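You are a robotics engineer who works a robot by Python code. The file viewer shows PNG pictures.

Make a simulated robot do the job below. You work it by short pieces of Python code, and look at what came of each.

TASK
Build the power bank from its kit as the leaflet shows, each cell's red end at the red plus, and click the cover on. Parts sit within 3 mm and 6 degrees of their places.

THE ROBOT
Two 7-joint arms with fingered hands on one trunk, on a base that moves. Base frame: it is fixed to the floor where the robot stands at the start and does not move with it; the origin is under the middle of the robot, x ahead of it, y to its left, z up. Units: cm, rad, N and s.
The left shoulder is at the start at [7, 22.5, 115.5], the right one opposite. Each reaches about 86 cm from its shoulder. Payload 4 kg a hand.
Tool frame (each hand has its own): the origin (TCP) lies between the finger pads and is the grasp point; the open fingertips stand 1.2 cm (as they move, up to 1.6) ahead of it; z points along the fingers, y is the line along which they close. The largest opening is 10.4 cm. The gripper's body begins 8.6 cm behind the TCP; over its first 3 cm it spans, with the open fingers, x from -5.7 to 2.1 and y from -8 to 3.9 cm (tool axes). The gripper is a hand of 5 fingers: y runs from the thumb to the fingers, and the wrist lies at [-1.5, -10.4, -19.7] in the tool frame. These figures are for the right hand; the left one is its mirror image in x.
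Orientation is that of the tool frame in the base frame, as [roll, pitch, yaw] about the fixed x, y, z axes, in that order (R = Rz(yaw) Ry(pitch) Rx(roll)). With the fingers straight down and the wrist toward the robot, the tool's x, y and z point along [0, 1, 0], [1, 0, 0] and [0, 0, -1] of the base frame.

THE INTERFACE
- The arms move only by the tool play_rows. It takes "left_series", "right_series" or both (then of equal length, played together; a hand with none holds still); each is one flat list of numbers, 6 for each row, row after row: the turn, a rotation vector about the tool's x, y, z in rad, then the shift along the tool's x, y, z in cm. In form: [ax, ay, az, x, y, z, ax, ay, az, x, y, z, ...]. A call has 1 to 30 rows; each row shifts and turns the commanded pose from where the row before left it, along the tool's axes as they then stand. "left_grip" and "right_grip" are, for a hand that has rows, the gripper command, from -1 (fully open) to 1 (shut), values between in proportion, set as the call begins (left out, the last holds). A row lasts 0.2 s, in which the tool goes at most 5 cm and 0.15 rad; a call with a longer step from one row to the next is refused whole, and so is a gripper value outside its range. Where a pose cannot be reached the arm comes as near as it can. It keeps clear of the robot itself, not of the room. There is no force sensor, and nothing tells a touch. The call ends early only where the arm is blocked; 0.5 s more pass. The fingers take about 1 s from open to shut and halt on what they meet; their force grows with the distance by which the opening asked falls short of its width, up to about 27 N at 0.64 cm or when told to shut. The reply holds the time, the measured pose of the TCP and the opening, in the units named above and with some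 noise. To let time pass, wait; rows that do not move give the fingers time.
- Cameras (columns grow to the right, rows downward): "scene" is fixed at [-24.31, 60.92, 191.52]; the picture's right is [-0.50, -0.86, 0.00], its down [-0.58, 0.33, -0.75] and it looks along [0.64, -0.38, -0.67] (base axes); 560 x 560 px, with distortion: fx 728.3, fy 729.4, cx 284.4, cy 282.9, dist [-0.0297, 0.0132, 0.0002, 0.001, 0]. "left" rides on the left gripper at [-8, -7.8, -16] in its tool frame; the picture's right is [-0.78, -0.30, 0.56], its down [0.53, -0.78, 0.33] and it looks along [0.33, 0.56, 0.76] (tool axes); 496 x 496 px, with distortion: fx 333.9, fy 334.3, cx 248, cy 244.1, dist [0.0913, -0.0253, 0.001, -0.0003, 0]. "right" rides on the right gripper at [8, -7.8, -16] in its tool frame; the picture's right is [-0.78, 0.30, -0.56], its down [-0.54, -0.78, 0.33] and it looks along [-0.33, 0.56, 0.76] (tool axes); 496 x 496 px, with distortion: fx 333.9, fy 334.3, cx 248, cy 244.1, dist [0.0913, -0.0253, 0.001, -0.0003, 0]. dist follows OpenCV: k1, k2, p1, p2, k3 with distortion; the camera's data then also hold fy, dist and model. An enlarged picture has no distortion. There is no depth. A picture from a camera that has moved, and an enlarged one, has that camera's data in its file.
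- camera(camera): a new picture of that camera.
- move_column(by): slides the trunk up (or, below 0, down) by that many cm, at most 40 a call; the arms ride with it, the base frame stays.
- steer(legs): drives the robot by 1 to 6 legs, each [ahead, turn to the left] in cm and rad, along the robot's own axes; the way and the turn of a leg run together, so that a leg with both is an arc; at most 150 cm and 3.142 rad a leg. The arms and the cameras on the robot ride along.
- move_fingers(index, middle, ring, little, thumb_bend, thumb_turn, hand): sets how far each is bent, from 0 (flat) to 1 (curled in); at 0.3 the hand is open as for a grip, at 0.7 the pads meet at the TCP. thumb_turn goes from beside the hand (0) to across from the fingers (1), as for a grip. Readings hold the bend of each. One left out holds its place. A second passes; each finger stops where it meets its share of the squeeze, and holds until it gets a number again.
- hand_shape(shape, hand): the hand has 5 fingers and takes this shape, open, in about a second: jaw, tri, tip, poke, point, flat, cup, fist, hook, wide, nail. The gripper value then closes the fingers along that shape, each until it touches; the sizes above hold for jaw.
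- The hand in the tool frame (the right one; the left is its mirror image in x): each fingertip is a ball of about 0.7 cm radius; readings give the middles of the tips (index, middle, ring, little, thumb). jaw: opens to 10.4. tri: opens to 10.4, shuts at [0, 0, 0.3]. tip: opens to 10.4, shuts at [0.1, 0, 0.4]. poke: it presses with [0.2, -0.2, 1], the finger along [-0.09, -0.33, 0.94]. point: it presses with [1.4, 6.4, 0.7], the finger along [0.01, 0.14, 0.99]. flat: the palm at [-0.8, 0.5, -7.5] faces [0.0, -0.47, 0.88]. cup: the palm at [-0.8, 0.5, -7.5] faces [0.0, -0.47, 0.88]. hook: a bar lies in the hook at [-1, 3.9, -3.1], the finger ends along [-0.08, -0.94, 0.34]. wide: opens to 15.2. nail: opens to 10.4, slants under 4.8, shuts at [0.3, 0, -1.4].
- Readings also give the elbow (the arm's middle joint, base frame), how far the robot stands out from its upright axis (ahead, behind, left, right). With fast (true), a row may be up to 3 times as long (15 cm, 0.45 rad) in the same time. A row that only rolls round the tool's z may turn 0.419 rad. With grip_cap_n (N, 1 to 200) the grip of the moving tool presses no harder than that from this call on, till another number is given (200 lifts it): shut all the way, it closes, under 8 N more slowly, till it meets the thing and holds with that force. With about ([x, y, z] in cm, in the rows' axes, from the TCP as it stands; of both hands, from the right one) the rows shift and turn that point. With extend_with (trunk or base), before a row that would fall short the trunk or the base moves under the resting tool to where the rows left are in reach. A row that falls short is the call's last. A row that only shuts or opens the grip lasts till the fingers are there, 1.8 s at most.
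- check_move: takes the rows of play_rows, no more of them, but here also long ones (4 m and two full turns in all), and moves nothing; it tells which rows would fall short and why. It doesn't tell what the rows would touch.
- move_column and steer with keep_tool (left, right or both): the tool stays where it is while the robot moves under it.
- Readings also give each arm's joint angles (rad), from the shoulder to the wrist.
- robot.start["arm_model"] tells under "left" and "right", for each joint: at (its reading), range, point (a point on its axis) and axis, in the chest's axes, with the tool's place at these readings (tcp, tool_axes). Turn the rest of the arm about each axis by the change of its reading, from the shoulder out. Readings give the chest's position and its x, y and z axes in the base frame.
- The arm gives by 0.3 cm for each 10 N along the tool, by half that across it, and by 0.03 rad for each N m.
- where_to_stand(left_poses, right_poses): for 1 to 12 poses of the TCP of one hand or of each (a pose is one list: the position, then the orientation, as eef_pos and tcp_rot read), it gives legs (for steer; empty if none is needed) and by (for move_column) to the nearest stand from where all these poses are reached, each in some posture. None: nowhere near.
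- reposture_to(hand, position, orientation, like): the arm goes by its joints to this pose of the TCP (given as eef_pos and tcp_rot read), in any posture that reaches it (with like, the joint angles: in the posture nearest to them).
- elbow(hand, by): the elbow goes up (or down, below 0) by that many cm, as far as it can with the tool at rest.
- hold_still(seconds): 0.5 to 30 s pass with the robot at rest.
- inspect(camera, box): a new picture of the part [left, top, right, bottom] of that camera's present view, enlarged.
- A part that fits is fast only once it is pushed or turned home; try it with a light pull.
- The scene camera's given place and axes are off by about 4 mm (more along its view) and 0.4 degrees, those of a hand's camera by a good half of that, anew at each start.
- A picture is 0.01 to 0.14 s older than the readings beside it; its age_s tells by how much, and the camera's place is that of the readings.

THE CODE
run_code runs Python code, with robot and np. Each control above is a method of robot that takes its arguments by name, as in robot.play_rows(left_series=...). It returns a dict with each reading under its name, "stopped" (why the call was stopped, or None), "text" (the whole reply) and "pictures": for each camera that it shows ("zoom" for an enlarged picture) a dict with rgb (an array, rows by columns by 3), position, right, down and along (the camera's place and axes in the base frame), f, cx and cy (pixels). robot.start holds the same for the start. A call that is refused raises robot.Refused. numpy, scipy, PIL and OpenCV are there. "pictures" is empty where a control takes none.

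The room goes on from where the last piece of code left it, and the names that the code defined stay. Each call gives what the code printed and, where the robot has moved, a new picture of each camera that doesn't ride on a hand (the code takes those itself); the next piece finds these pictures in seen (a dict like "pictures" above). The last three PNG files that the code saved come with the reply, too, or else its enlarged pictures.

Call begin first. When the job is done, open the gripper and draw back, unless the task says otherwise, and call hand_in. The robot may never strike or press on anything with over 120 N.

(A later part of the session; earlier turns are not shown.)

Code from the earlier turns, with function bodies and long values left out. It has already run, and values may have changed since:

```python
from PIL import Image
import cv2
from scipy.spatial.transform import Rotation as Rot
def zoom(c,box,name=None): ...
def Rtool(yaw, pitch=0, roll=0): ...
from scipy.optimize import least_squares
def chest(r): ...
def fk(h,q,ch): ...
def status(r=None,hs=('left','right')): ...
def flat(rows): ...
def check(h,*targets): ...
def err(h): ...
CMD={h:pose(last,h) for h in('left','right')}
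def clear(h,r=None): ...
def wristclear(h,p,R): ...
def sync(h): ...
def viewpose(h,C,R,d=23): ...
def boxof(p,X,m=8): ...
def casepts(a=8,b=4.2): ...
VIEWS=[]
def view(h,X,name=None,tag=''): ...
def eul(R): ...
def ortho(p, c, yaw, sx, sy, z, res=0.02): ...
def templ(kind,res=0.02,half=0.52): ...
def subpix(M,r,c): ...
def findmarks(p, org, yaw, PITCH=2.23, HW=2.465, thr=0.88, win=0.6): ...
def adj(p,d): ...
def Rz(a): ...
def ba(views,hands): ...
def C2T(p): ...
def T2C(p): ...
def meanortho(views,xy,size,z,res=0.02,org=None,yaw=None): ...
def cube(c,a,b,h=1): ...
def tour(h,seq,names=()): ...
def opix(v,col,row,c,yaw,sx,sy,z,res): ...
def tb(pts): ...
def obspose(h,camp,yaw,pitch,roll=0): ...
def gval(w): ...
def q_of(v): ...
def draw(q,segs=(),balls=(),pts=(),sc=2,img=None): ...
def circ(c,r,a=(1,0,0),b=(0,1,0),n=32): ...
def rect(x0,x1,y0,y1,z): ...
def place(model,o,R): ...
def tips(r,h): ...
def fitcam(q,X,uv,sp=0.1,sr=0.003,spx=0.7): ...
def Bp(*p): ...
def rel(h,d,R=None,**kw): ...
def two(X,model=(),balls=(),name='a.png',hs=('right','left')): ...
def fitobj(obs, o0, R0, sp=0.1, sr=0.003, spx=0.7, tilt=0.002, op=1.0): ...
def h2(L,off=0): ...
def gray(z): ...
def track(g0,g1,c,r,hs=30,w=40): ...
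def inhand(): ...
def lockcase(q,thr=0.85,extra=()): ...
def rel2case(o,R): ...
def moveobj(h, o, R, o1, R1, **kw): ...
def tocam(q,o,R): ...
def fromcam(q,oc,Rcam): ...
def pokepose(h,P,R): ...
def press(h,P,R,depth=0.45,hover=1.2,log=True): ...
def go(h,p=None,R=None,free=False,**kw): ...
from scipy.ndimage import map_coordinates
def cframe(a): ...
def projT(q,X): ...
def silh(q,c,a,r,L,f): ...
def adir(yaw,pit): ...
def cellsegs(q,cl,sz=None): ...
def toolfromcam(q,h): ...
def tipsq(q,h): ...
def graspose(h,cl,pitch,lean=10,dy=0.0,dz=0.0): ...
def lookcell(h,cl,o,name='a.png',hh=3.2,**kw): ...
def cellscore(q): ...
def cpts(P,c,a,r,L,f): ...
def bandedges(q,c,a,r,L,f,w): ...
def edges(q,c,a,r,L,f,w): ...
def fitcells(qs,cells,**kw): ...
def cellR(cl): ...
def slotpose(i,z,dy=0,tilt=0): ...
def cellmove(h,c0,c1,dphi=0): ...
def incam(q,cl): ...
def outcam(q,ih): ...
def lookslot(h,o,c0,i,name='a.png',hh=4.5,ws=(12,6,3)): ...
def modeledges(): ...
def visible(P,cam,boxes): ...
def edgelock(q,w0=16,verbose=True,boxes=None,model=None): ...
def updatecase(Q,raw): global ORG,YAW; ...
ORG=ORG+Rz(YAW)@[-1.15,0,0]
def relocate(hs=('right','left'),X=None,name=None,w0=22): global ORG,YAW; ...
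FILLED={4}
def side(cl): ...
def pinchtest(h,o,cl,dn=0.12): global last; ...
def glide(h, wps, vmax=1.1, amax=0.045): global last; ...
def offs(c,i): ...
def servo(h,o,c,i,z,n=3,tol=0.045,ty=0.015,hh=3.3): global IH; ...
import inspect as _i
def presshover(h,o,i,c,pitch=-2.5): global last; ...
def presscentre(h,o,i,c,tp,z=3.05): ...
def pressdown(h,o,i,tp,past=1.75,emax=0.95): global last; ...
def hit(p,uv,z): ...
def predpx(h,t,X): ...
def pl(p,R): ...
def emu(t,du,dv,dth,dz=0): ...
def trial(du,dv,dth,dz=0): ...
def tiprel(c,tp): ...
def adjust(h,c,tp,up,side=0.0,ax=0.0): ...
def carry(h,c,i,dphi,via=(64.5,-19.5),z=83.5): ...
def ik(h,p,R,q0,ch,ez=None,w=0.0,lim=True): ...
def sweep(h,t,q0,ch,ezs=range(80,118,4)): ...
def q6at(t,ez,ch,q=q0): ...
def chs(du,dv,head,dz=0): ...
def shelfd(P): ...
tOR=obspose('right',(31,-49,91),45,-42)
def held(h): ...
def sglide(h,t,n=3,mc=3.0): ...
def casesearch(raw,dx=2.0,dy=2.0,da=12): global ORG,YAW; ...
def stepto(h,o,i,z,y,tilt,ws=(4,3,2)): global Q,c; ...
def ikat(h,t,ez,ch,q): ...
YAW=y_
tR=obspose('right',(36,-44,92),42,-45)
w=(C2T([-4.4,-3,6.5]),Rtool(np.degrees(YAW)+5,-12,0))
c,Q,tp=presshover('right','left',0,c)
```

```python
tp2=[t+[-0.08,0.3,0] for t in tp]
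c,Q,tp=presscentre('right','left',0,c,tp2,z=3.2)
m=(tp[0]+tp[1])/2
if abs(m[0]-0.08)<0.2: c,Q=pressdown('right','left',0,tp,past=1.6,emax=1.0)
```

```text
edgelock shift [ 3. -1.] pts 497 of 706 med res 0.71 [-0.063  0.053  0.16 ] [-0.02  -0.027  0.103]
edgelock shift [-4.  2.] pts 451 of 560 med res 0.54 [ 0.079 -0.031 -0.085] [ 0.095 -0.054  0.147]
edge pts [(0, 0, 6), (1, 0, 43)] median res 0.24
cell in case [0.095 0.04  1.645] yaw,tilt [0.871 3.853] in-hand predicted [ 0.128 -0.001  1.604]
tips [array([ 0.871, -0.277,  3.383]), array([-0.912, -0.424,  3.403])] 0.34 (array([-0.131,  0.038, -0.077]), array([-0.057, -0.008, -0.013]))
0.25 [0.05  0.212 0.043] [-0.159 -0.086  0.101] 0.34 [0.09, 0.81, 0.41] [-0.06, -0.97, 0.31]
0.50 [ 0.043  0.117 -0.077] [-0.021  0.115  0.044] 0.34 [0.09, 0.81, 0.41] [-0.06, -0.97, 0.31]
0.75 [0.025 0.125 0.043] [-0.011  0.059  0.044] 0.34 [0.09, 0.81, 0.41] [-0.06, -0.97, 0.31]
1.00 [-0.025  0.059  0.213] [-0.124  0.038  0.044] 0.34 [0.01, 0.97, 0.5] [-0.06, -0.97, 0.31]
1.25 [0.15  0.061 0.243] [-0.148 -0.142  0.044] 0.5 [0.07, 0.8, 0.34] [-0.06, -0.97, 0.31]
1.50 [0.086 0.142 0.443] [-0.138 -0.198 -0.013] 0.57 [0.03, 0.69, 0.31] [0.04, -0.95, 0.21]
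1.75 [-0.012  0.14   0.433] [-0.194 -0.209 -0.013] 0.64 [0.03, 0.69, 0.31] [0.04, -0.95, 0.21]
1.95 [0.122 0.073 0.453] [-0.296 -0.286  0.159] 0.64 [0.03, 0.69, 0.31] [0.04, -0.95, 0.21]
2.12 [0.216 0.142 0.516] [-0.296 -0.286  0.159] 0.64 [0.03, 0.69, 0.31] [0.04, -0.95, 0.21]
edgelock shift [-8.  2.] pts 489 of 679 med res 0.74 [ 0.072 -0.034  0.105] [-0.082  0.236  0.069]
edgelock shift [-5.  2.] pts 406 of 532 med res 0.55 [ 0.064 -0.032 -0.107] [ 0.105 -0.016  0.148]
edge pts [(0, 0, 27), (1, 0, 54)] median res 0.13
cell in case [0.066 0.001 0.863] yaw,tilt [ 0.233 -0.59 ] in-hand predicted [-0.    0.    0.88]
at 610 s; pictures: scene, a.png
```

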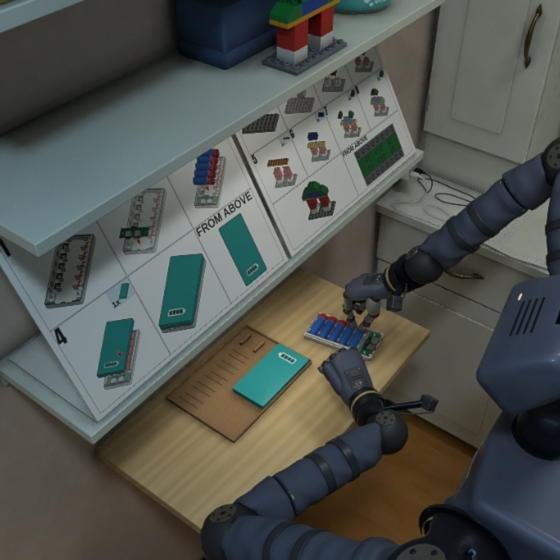

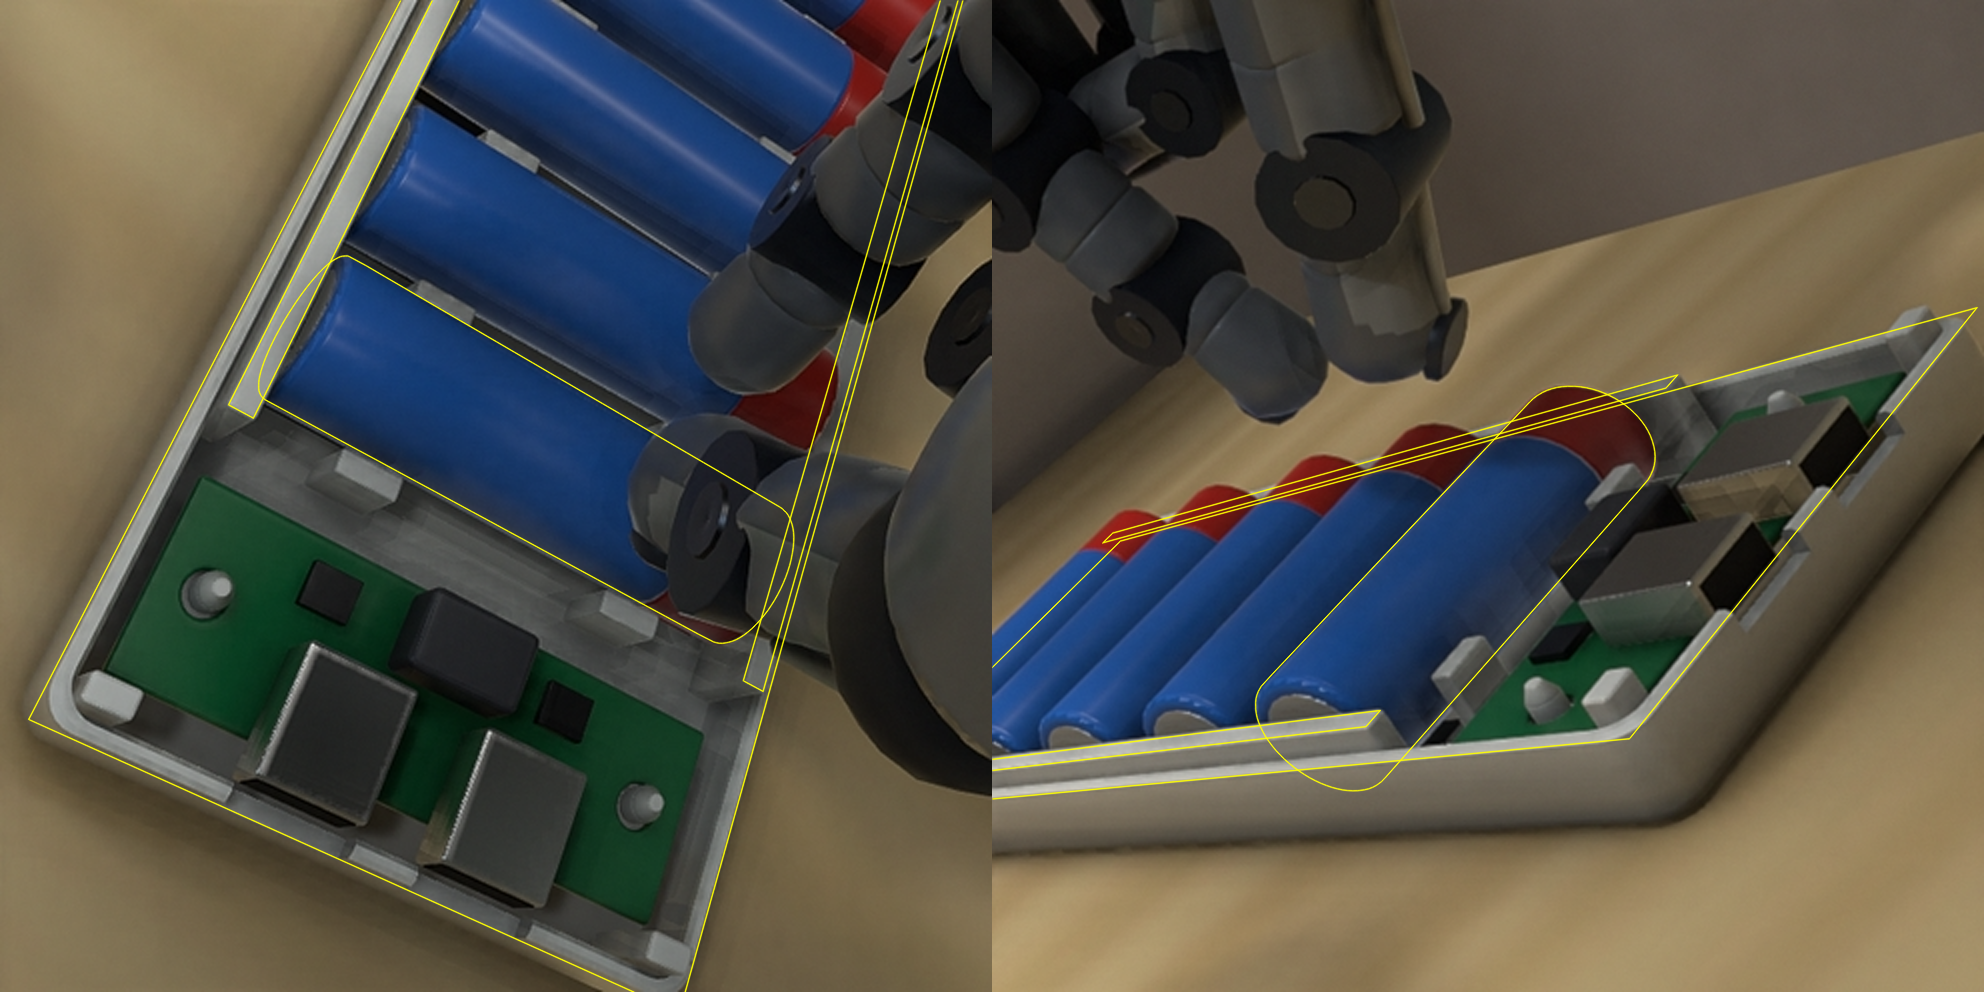

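```python
FILLED.add(0)
go('right',C2T([-3,-6,7]),Rtool(np.degrees(YAW),-8,0),step=1.5,free=True)
last=robot.elbow(hand='right',by=-32);status(hs=['right'])
Q=relocate(X=[C2T([x,y,z]) for x in(-9.5,6.5) for y in(-4,4) for z in(0,1.8)],w0=10);print(ORG,np.degrees(YAW))
cs,sz,Q2=fitcells(Q,[slotpose(i,0.87) for i in range(5)],ws=(3,2,2),sp=0.01,sr=0.0003,tiltsd=0.05)
for i in range(5): print(i,offs(cs[i],i))
Image.fromarray(np.hstack([cv2.resize(np.ascontiguousarray(q['rgb']),None,fx=2,fy=2,interpolation=cv2.INTER_CUBIC) for q in Q])).save('a.png')
z=zoom('scene',[20,130,300,410]);Image.fromarray(cv2.resize(np.ascontiguousarray(z['rgb']),None,fx=1.8,fy=1.8,interpolation=cv2.INTER_CUBIC)).save('b.png')
```

```text
right tcp [ 56.772 -34.013  87.14 ] yaw 10.6 z [0.135, 0.02, -0.991] w 0.33 wrist [ 44.109 -37.739 105.247] elbow [ 17.752 -53.471 109.997] q [-1.047, 1.752, 0.925, 2.037, 1.147, -0.731, 0.644]
base [3.61, 3.03, 0.381] chest [  4.353   1.388 107.29 ] stopped None t 613.5
case from views [[ 58.547 -27.731  80.288]
 [ 58.607 -27.594  80.305]] [10.467 10.628]
edgelock shift [2. 1.] pts 662 of 747 med res 0.54 [ 0.012  0.347 -0.01 ] [ 0.782 -0.08   0.626]
edgelock shift [-1.  1.] pts 487 of 549 med res 0.51 [ 0.036 -0.02  -0.027] [0.052 0.039 0.076]
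case from views [[ 58.551 -27.732  80.282]
 [ 58.623 -27.606  80.296]] [10.462 10.62 ]
[ 58.587 -27.669  80.293] 10.54104126029226
edge pts [(0, 0, 86), (0, 1, 91), (0, 2, 79), (0, 3, 89), (0, 4, 120), (1, 0, 51), (1, 1, 37), (1, 2, 33), (1, 3, 34), (1, 4, 56)] median res 0.27
0 (array([-0.008,  0.071,  0.968]), np.float64(0.7342318493490291), np.float64(-1.3555109162528287))
1 (array([-0.005,  0.082,  1.007]), np.float64(0.9808741690057555), np.float64(-1.5899010367516335))
2 (array([-0.012,  0.091,  1.027]), np.float64(-0.7993233618211433), np.float64(-1.8404507380774682))
3 (array([-0.035,  0.1  ,  1.026]), np.float64(1.3511964544114592), np.float64(-1.6637261794493647))
4 (array([0.055, 0.068, 0.931]), np.float64(-1.2251605816041389), np.float64(0.17669118994981894))
at 614 s; pictures: scene, a.png, b.png
```

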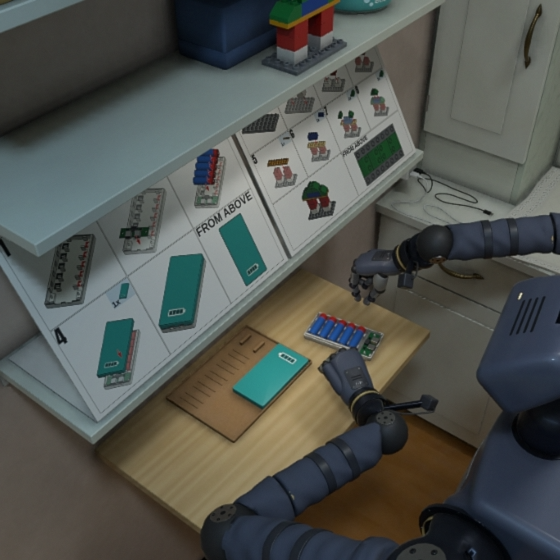

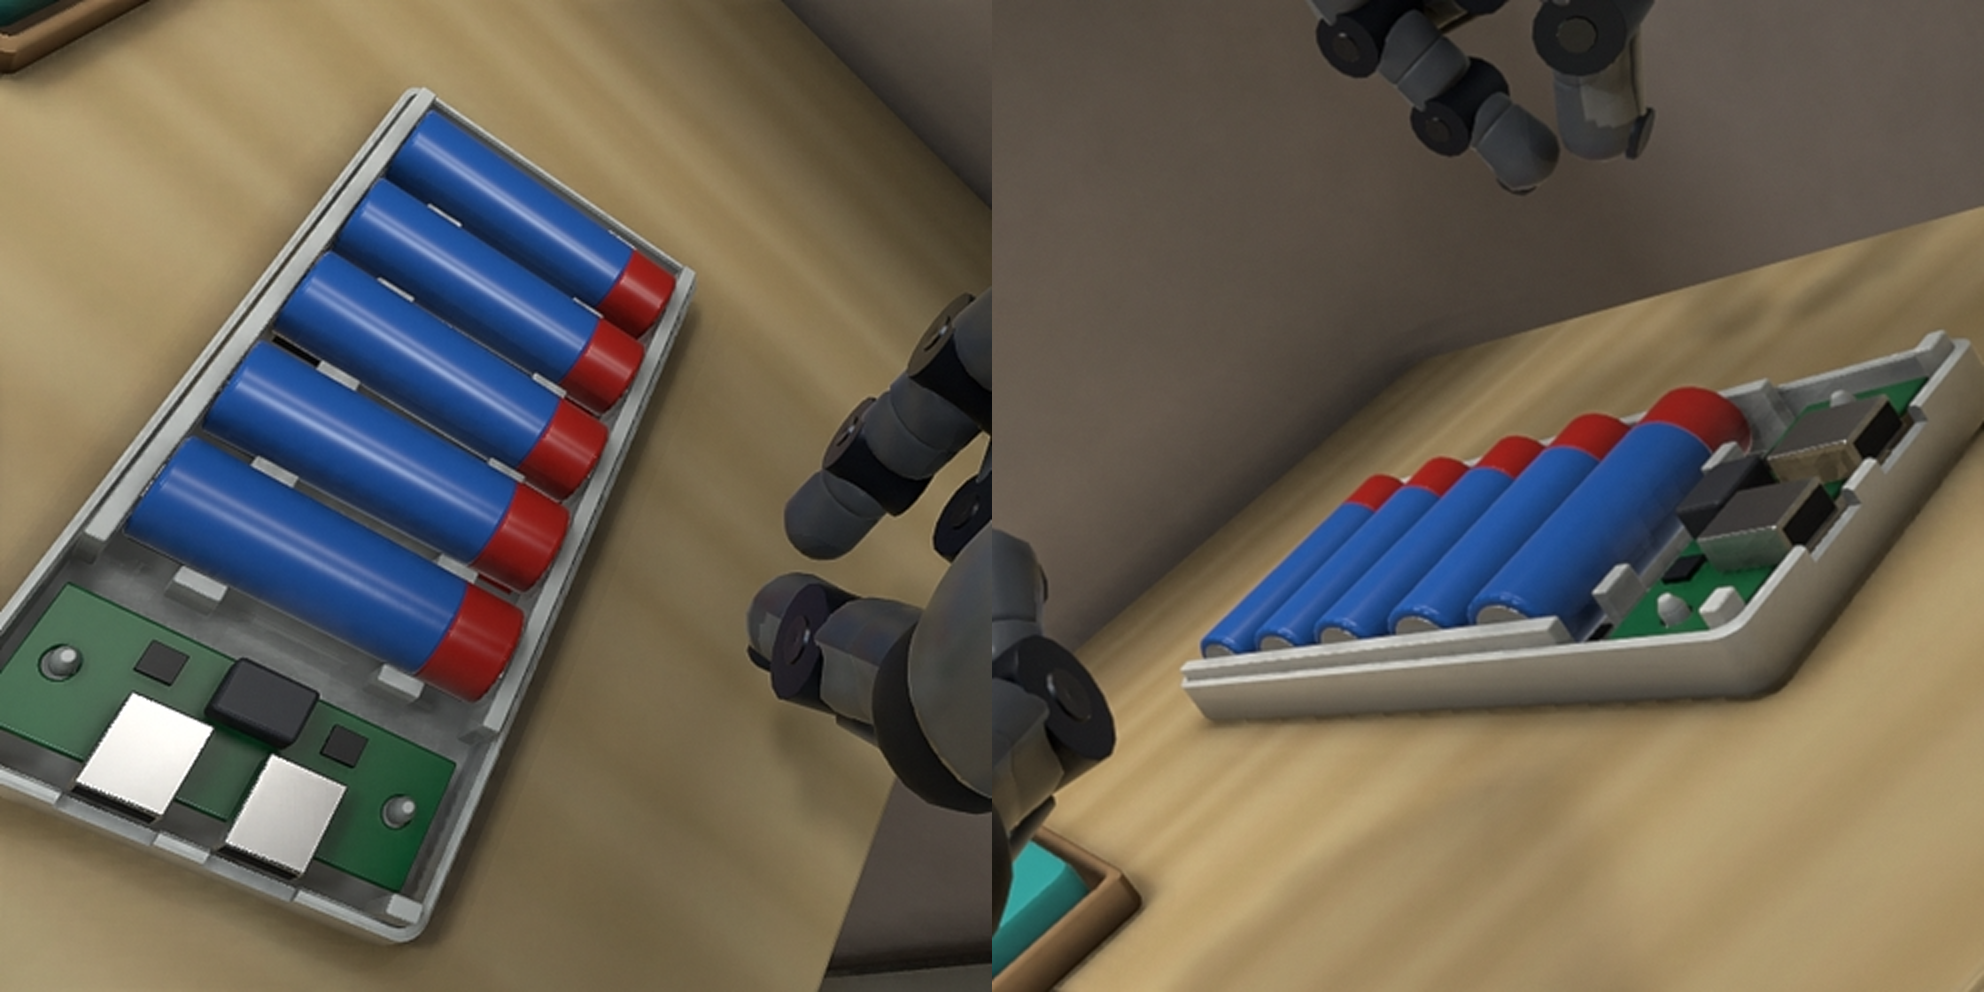

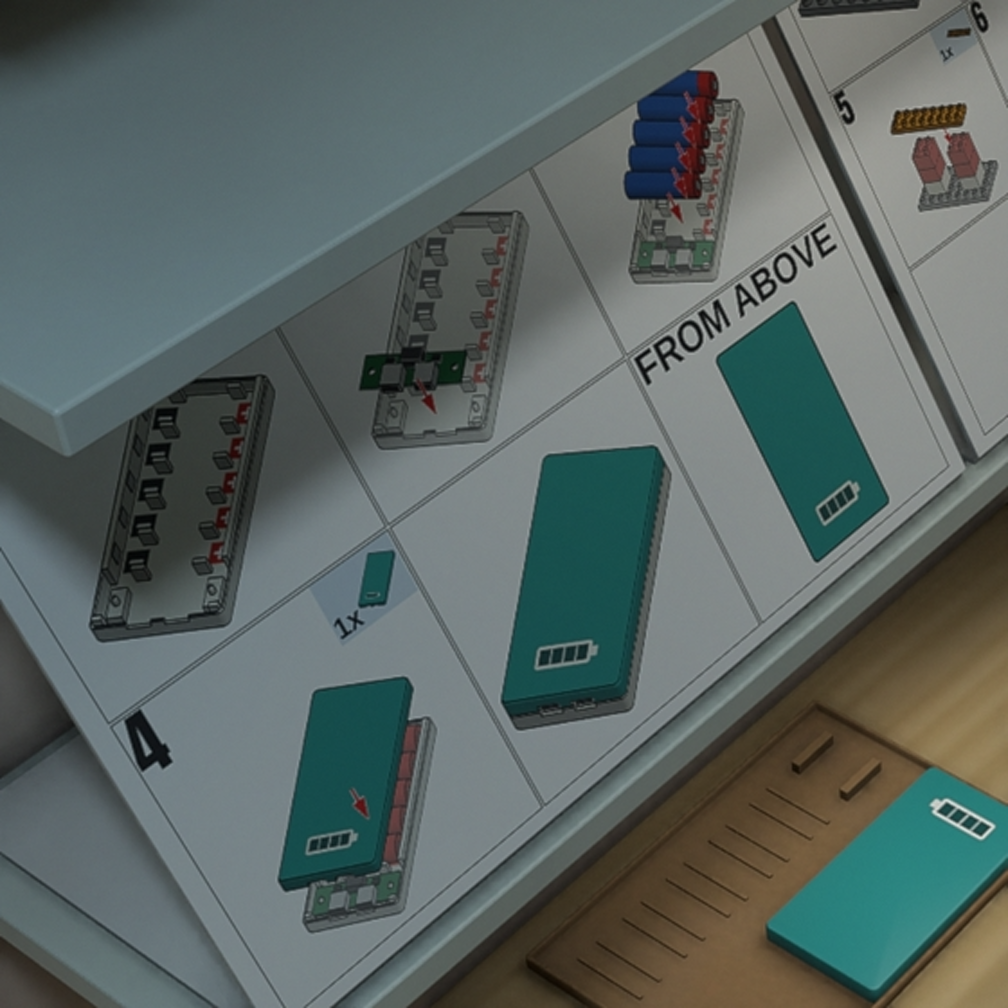

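```python
print(check('right',tOR).split('\n')[0])
go('right',np.array([52,-42,88.]),Rtool(35,-30,0),step=2.0,free=True)
last=robot.hand_shape(shape='fist',hand='right')
go('right',*tOR,step=2.0,free=True)
go('left',np.array([57,-8,88.]),Rtool(-12,-25,0),step=2.0,free=True);status()
last=robot.steer(legs=[[-8,0],[0,-0.54]],keep_tool='both');print(last['stopped'])
status();print(clear('left'),clear('right'),err('left'),err('right'));sync('left');sync('right')
```

```text
every row is in reach
left tcp [56.907 -7.957 87.99 ] yaw -12.1 z [0.415, -0.092, -0.905] w 9.57 wrist [ 39.822  -2.736 101.508] elbow [42.514 27.726 96.05 ] q [1.21, 0.192, -1.424, 1.957, 0.182, -1.609, 1.37]
right tcp [ 48.265 -42.921  84.36 ] yaw 45.3 z [0.478, 0.467, -0.744] w 0.01 wrist [ 34.43  -58.686  92.122] elbow [  4.625 -49.945  92.296] q [-0.492, 1.028, 0.552, 1.637, 2.428, -1.028, -1.433]
base [3.61, 3.02, 0.381] chest [  4.421   1.37  107.33 ] stopped None t 619.7
None
left tcp [56.965 -7.743 88.05 ] yaw -11.8 z [0.418, -0.084, -0.904] w 9.57 wrist [ 39.869  -2.501 101.523] elbow [44.235 28.088 98.356] q [1.115, 0.915, -1.251, 2.199, 0.234, -1.625, 1.464]
right tcp [ 48.262 -42.67   84.42 ] yaw 45.1 z [0.477, 0.469, -0.743] w 0.01 wrist [ 34.55  -58.402  92.113] elbow [  6.533 -45.083  90.612] q [0.942, 0.408, -0.576, 0.902, 2.019, -1.215, -1.395]
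base [-3.54, -0.09, -0.152] chest [ -3.342   1.572 107.31 ] stopped None t 626.8
11.1 23.4 (array([-0.035,  0.257,  0.05 ]), array([ 0.118, -0.274,  0.255])) (array([-0.064,  0.318,  0.091]), array([-0.221, -0.184, -0.194]))
at 627 s; pictures: scene
```

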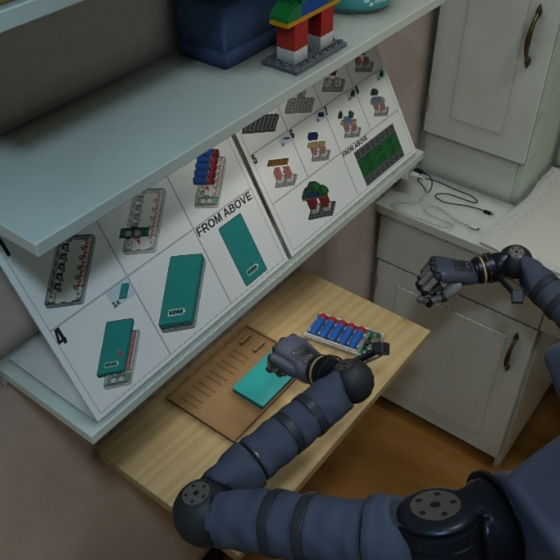

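```python
t=(np.array([59,3,86.5]),Rtool(-25,-10,0));XC=[np.array([62.6+a,-11+b,z]) for a in(-5.5,5) for b in(-9,9) for z in(80.3,81.8)]
print(predpx('left',t,XC),check('left',t).split('\n')[0],wristclear('left',*t))
sglide('left',t,2)
qa=[]
for h in('left','right'): view(h,XC,None,'cover');qa.append(q_of(VIEWS[-1]))
Image.fromarray(np.hstack([draw(q) for q in qa])).save('a.png')
```

```text
([[551.0, 71.0], [551.0, 51.0], [374.0, 292.0], [365.0, 283.0], [408.0, 69.0], [403.0, 54.0], [280.0, 230.0], [271.0, 221.0]], [30.8, 29.8, 23.2, 21.9, 35.9, 35.0, 29.7, 28.7]) every row is in reach (array([ 47.251,  10.134, 104.095]), 5.971888820934164)
glide left 9.57 clear 9.7 elbow [ 41.358  35.044 101.11 ] [ 0.028 -0.021  0.005] [-0.231  0.07  -0.013]
glide left 9.57 clear 5.9 elbow [ 37.816  39.897 103.88 ] [ 0.01  -0.022  0.02 ] [-0.285  0.066 -0.037]
at 631 s; pictures: scene, a.png
```

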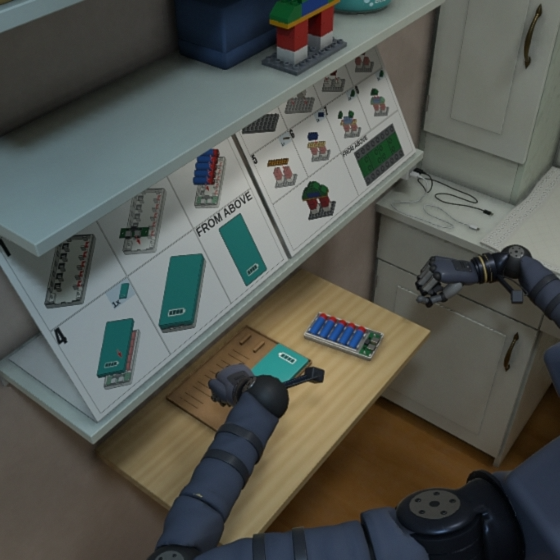

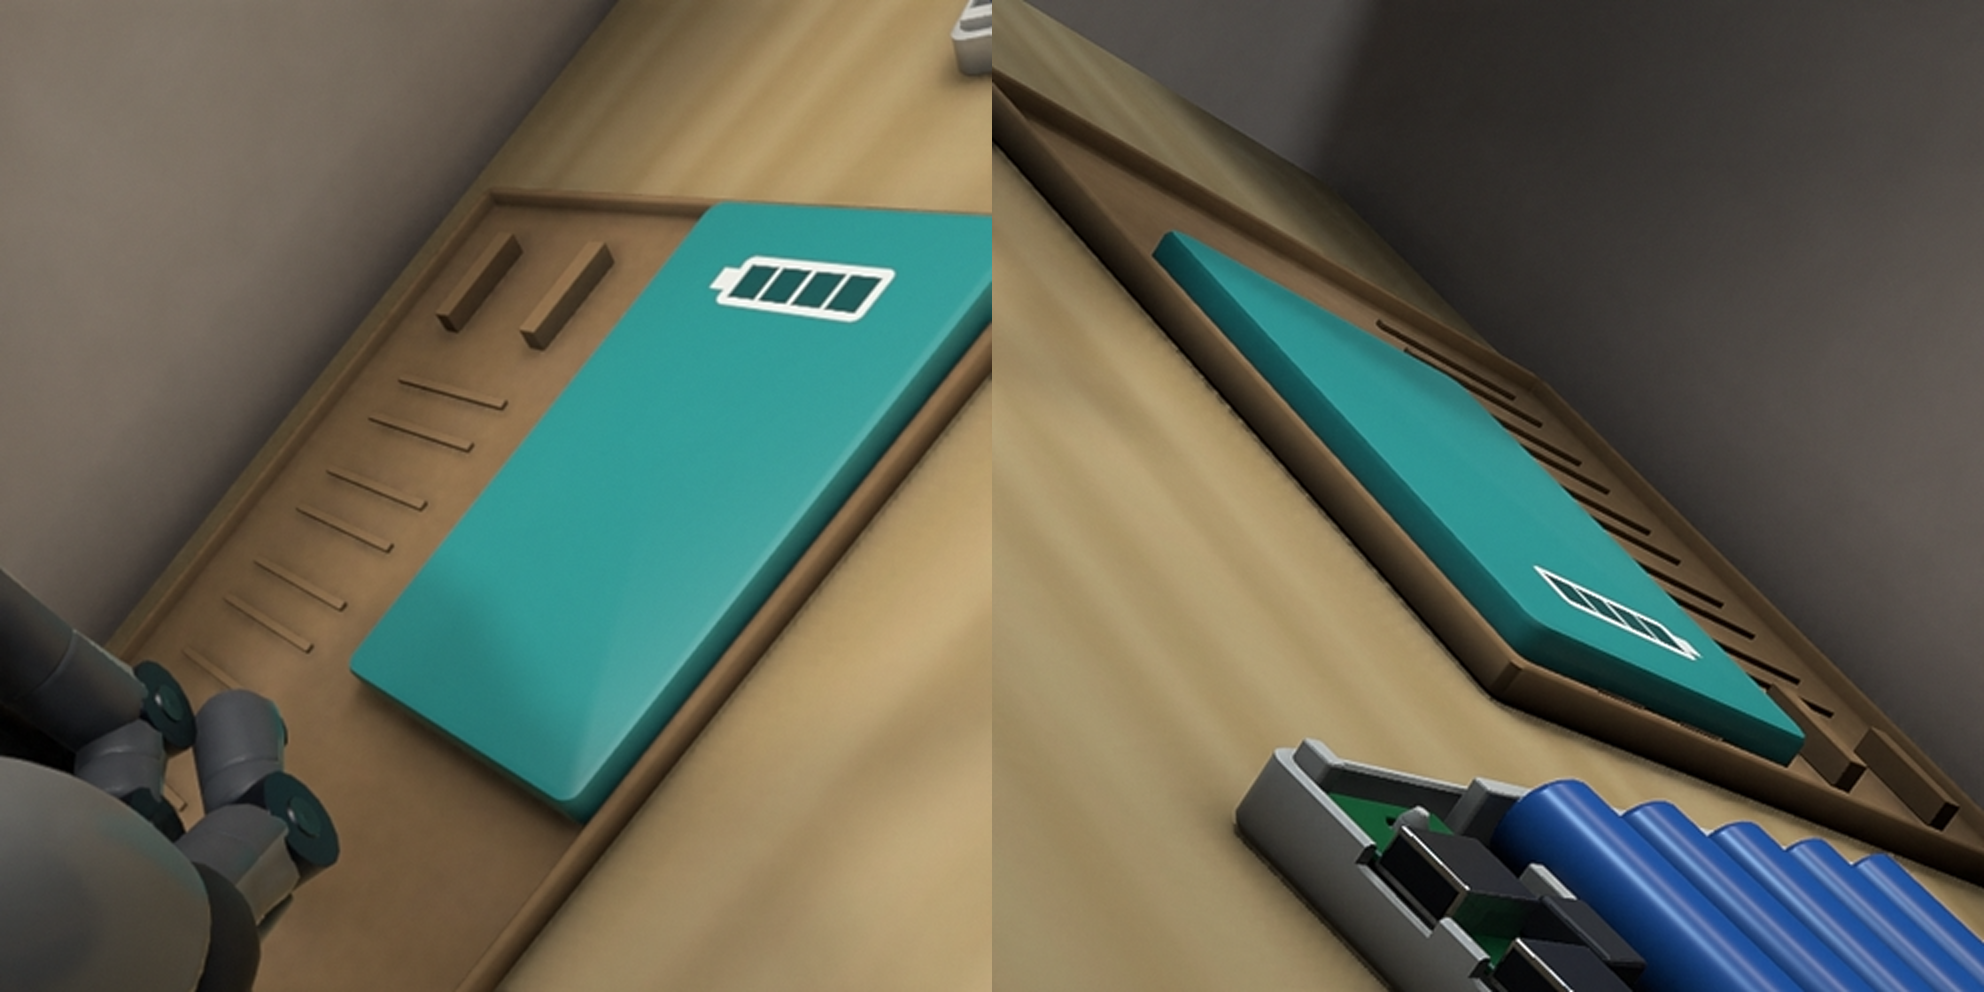

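```python
t=(np.array([69,-5,83.6]),Rtool(-62,-4,0))
print(predpx('left',t,XC),check('left',t).split('\n')[0],wristclear('left',*t))
sglide('left',t,2,mc=2)
view('left',XC,None,'cover');qa.append(q_of(VIEWS[-1]))
im,back=ortho(qa[-1],(62.6,-11),0,13,20,81.0,0.02)
Image.fromarray(np.hstack([draw(qa[-1]),np.pad(im,((0,992-im.shape[0]),(0,0),(0,0)))])).save('a.png')
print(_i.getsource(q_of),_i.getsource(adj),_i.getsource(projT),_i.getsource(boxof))
```

```text
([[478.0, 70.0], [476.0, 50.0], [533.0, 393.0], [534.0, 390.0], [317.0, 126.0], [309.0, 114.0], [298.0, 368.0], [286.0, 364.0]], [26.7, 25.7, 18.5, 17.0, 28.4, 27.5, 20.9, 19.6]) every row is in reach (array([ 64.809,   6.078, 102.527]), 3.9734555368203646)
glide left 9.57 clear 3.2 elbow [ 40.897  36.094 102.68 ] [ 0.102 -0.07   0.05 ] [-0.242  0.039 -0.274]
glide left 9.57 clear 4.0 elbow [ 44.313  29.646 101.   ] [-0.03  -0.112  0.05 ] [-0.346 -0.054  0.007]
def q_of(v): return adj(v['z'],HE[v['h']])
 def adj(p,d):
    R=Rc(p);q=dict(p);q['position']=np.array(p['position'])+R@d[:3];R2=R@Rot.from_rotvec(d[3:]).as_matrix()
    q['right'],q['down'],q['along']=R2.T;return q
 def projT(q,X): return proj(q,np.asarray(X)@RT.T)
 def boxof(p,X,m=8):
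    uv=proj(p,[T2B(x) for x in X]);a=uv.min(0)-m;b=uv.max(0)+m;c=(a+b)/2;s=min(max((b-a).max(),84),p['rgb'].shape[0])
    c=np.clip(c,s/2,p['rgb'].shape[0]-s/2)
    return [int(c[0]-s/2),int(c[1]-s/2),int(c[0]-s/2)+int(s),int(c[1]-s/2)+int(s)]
at 636 s; pictures: scene, a.png
```

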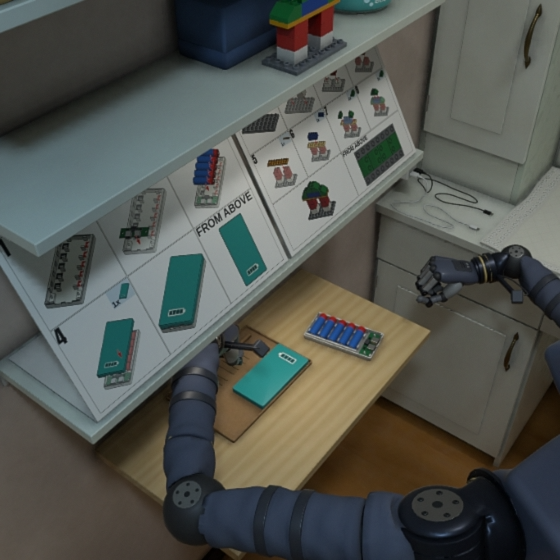

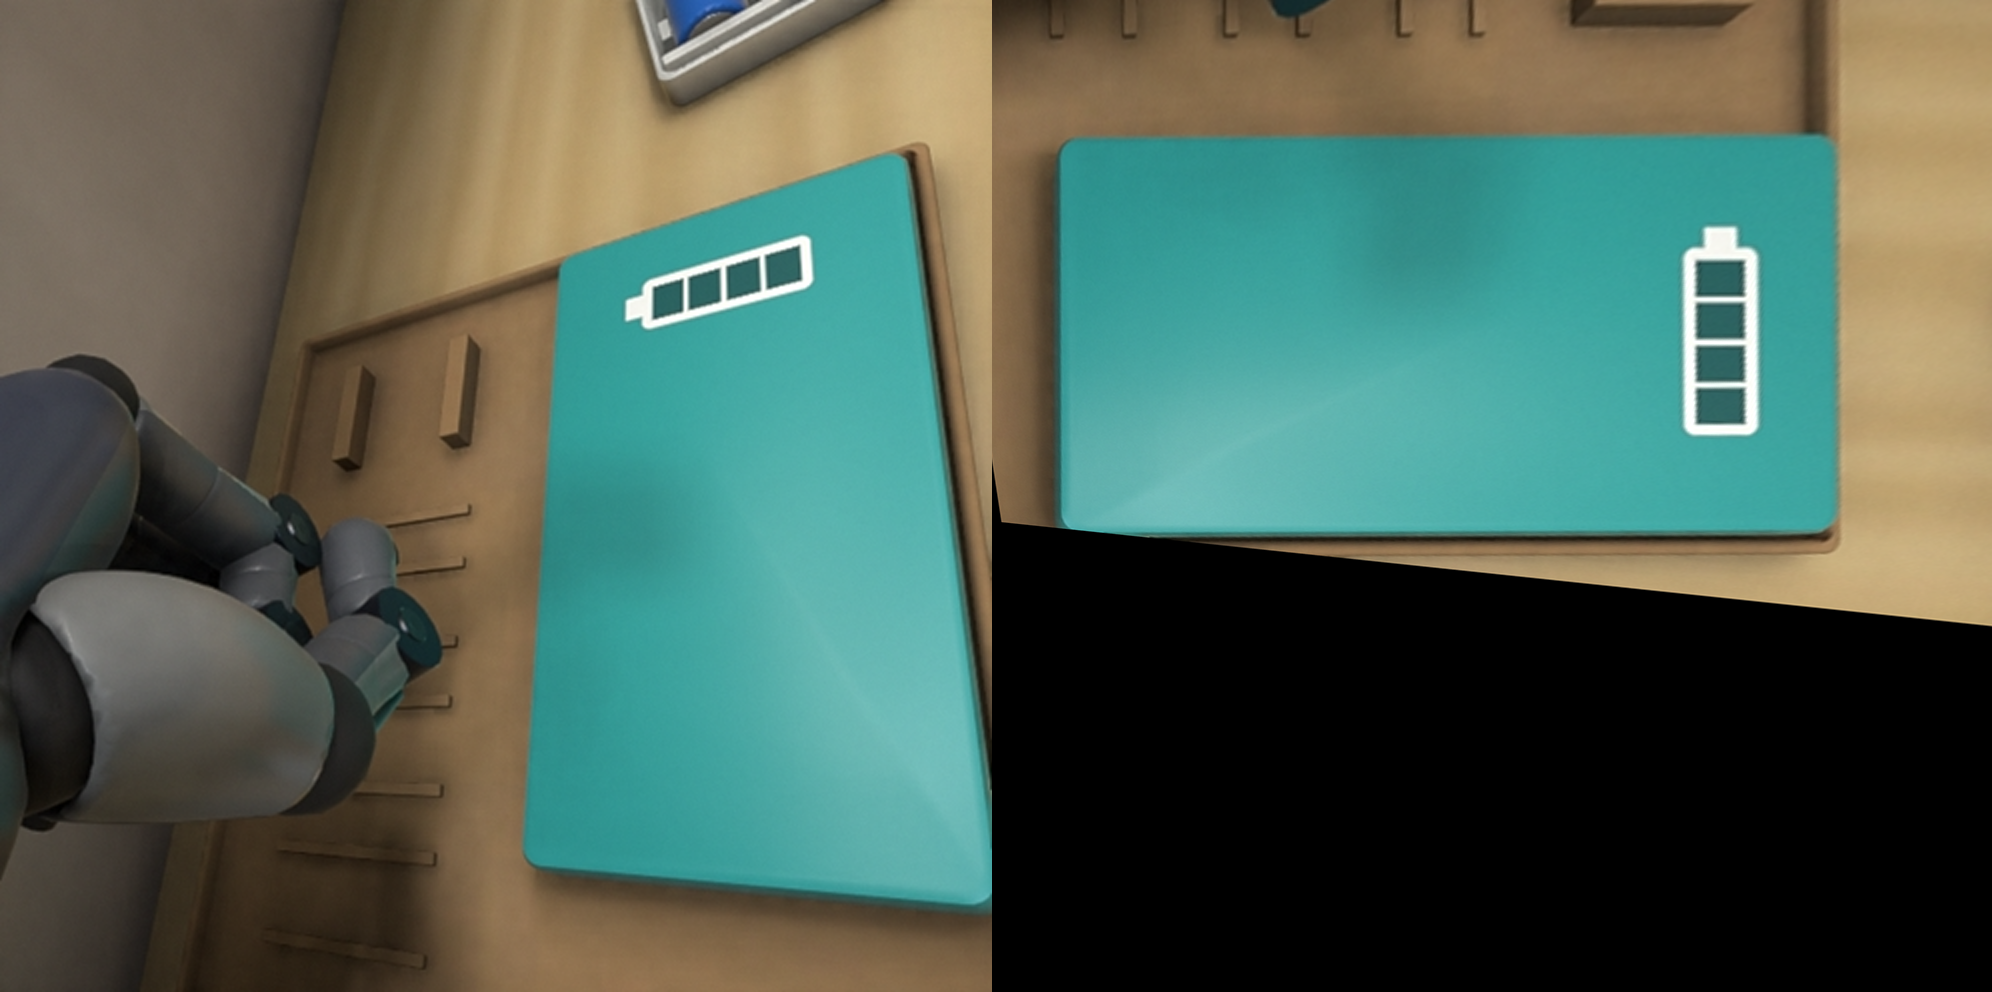

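```python
from scipy.spatial import ConvexHull
from scipy import ndimage as ndi
def covpts(L,W,H,rc=0.45,rf=0.18):
    P=[]
    for sx,sy,a0 in[(1,1,0),(-1,1,90),(-1,-1,180),(1,-1,270)]:
        for a in np.radians(a0+np.linspace(0,90,6)):
            cx,cy=sx*(L/2-rc),sy*(W/2-rc);P.append([cx+rc*np.cos(a),cy+rc*np.sin(a),0])
            for b in np.radians([0,30,60,90]):
                r=rc-rf+rf*np.cos(b);P.append([cx+r*np.cos(a),cy+r*np.sin(a),H-rf+rf*np.sin(b)])
    return np.array(P)
def tealedge(q,step=3):
    im=cv2.GaussianBlur(q['rgb'].astype(np.float32),(0,0),0.7);R_,G_,B_=im[...,0],im[...,1],im[...,2]
    s=(np.minimum(G_,B_*1.15)-R_)/(G_+12)
    m=(s>0.2)&(B_<G_*1.22+3)&(G_>14);m=ndi.binary_opening(m,iterations=2);lab,n=ndi.label(m);sz=np.bincount(lab.ravel());sz[0]=0
    m=ndi.binary_fill_holes(np.isin(lab,np.where(sz>600)[0]));U=[]
    d=np.minimum(G_,B_*1.15)-R_
    ms=cv2.GaussianBlur(m.astype(np.float32),(0,0),2);gy,gx=np.gradient(ms)
    for cn in cv2.findContours(m.astype(np.uint8),cv2.RETR_EXTERNAL,cv2.CHAIN_APPROX_NONE)[0]:
        p=cn[::step,0].astype(float);p=p[(p>6).all(1)&(p<m.shape[0]-7).all(1)]
        if not len(p): continue
        N=-np.c_[map_coordinates(gx,p.T[::-1],order=1),map_coordinates(gy,p.T[::-1],order=1)];N/=np.linalg.norm(N,axis=1)[:,None]+1e-9
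        t=np.arange(-2.5,3.51,0.25);S=p[:,None]+N[:,None]*t[None,:,None];V=map_coordinates(d,[S[...,1],S[...,0]],order=1)
        half=(V[:,0]+V[:,-1])/2;k=(V<half[:,None]).argmax(1).clip(1,len(t)-1);i=np.arange(len(p));f=(V[i,k-1]-half)/(V[i,k-1]-V[i,k]+1e-9)
        ok=(V[:,0]-V[:,-1]>6);U.append((p+N*(t[k-1]+0.25*f.clip(0,1))[:,None])[ok])
    return np.vstack(U)
def covR(x): return Rot.from_euler('xyz',[x[4],x[5],x[3]]).as_matrix()
def hulld(q,P,U):
    eq=ConvexHull(projT(q,P)).equations;return (U@eq[:,:2].T+eq[:,2]).max(1)
COV=[15.23,7.8,1.2]
def fitcover(qs,x0,size=False,sp=0.08,sr=0.002,zsd=1.0,tsd=0.1,verbose=True,ws=(12,5,2.5,1.5)):
    Us=[tealedge(q) for q in qs];n=len(qs);x0=np.array(x0,float);v=np.r_[x0,COV,np.zeros(6*n)]
    def model(v): return v[:3]+covpts(*v[6:9])@covR(v).T
    for w in ws:
        P=model(v);ds=[hulld(adj(q,v[9+6*j:15+6*j]),P,U) for j,(q,U) in enumerate(zip(qs,Us))];G=[(d>-w)&(d<w*1.5) for d in ds]
        def f(v):
            P=model(v);r=[hulld(adj(q,v[9+6*j:15+6*j]),P,U[g])/2.0 for j,(q,U,g) in enumerate(zip(qs,Us,G))]
            e=v[9:].reshape(-1,6);return np.concatenate(r+[(v[:2]-x0[:2])/3,[(v[2]-x0[2])/zsd],(v[4:6]-x0[4:6])/tsd,(v[6:9]-COV)/(0.3 if size else 1e-3),e[:,:3].ravel()/sp,e[:,3:].ravel()/sr])
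        v=least_squares(f,v,loss='soft_l1',f_scale=0.5,x_scale=[.1]*3+[.01]*3+[.1]*3+([.1]*3+[.003]*3)*n,max_nfev=25).x
    Q=[adj(q,v[9+6*j:15+6*j]) for j,q in enumerate(qs)];P=model(v);ds=[hulld(q,P,U) for q,U in zip(Q,Us)]
    if verbose: print('cover',v[:3],np.degrees(v[3:6]),'size',v[6:9],'inl',[(int((abs(d)<1.5).sum()),len(d),round(float(np.median(abs(d[abs(d)<1.5]))),2)) for d in ds])
    return v[:6],v[6:9],Q
def covsegs(q,x,size=None):
    P=x[:3]+covpts(*(size if size is not None else COV))@covR(x).T;h=ConvexHull(projT(q,P)).vertices;return [P[np.r_[h,h[0]]]]
cv_,sz,Q=fitcover(qa,[62.6,-11,80.44,np.pi/2,0,0],size=True,zsd=0.05,tsd=0.002)
Image.fromarray(np.hstack([draw(q,covsegs(q,cv_,sz)) for q in Q[:2]])).save('a.png')
Image.fromarray(draw(Q[2],covsegs(Q[2],cv_,sz))).save('b.png')
```

```text
cover [62.377 -9.979 80.657] [90.252 -0.006 -0.007] size [15.214  7.817  0.734] inl [(238, 279, 0.3), (230, 250, 0.22), (321, 353, 0.18)]
at 636 s; pictures: a.png, b.png
```

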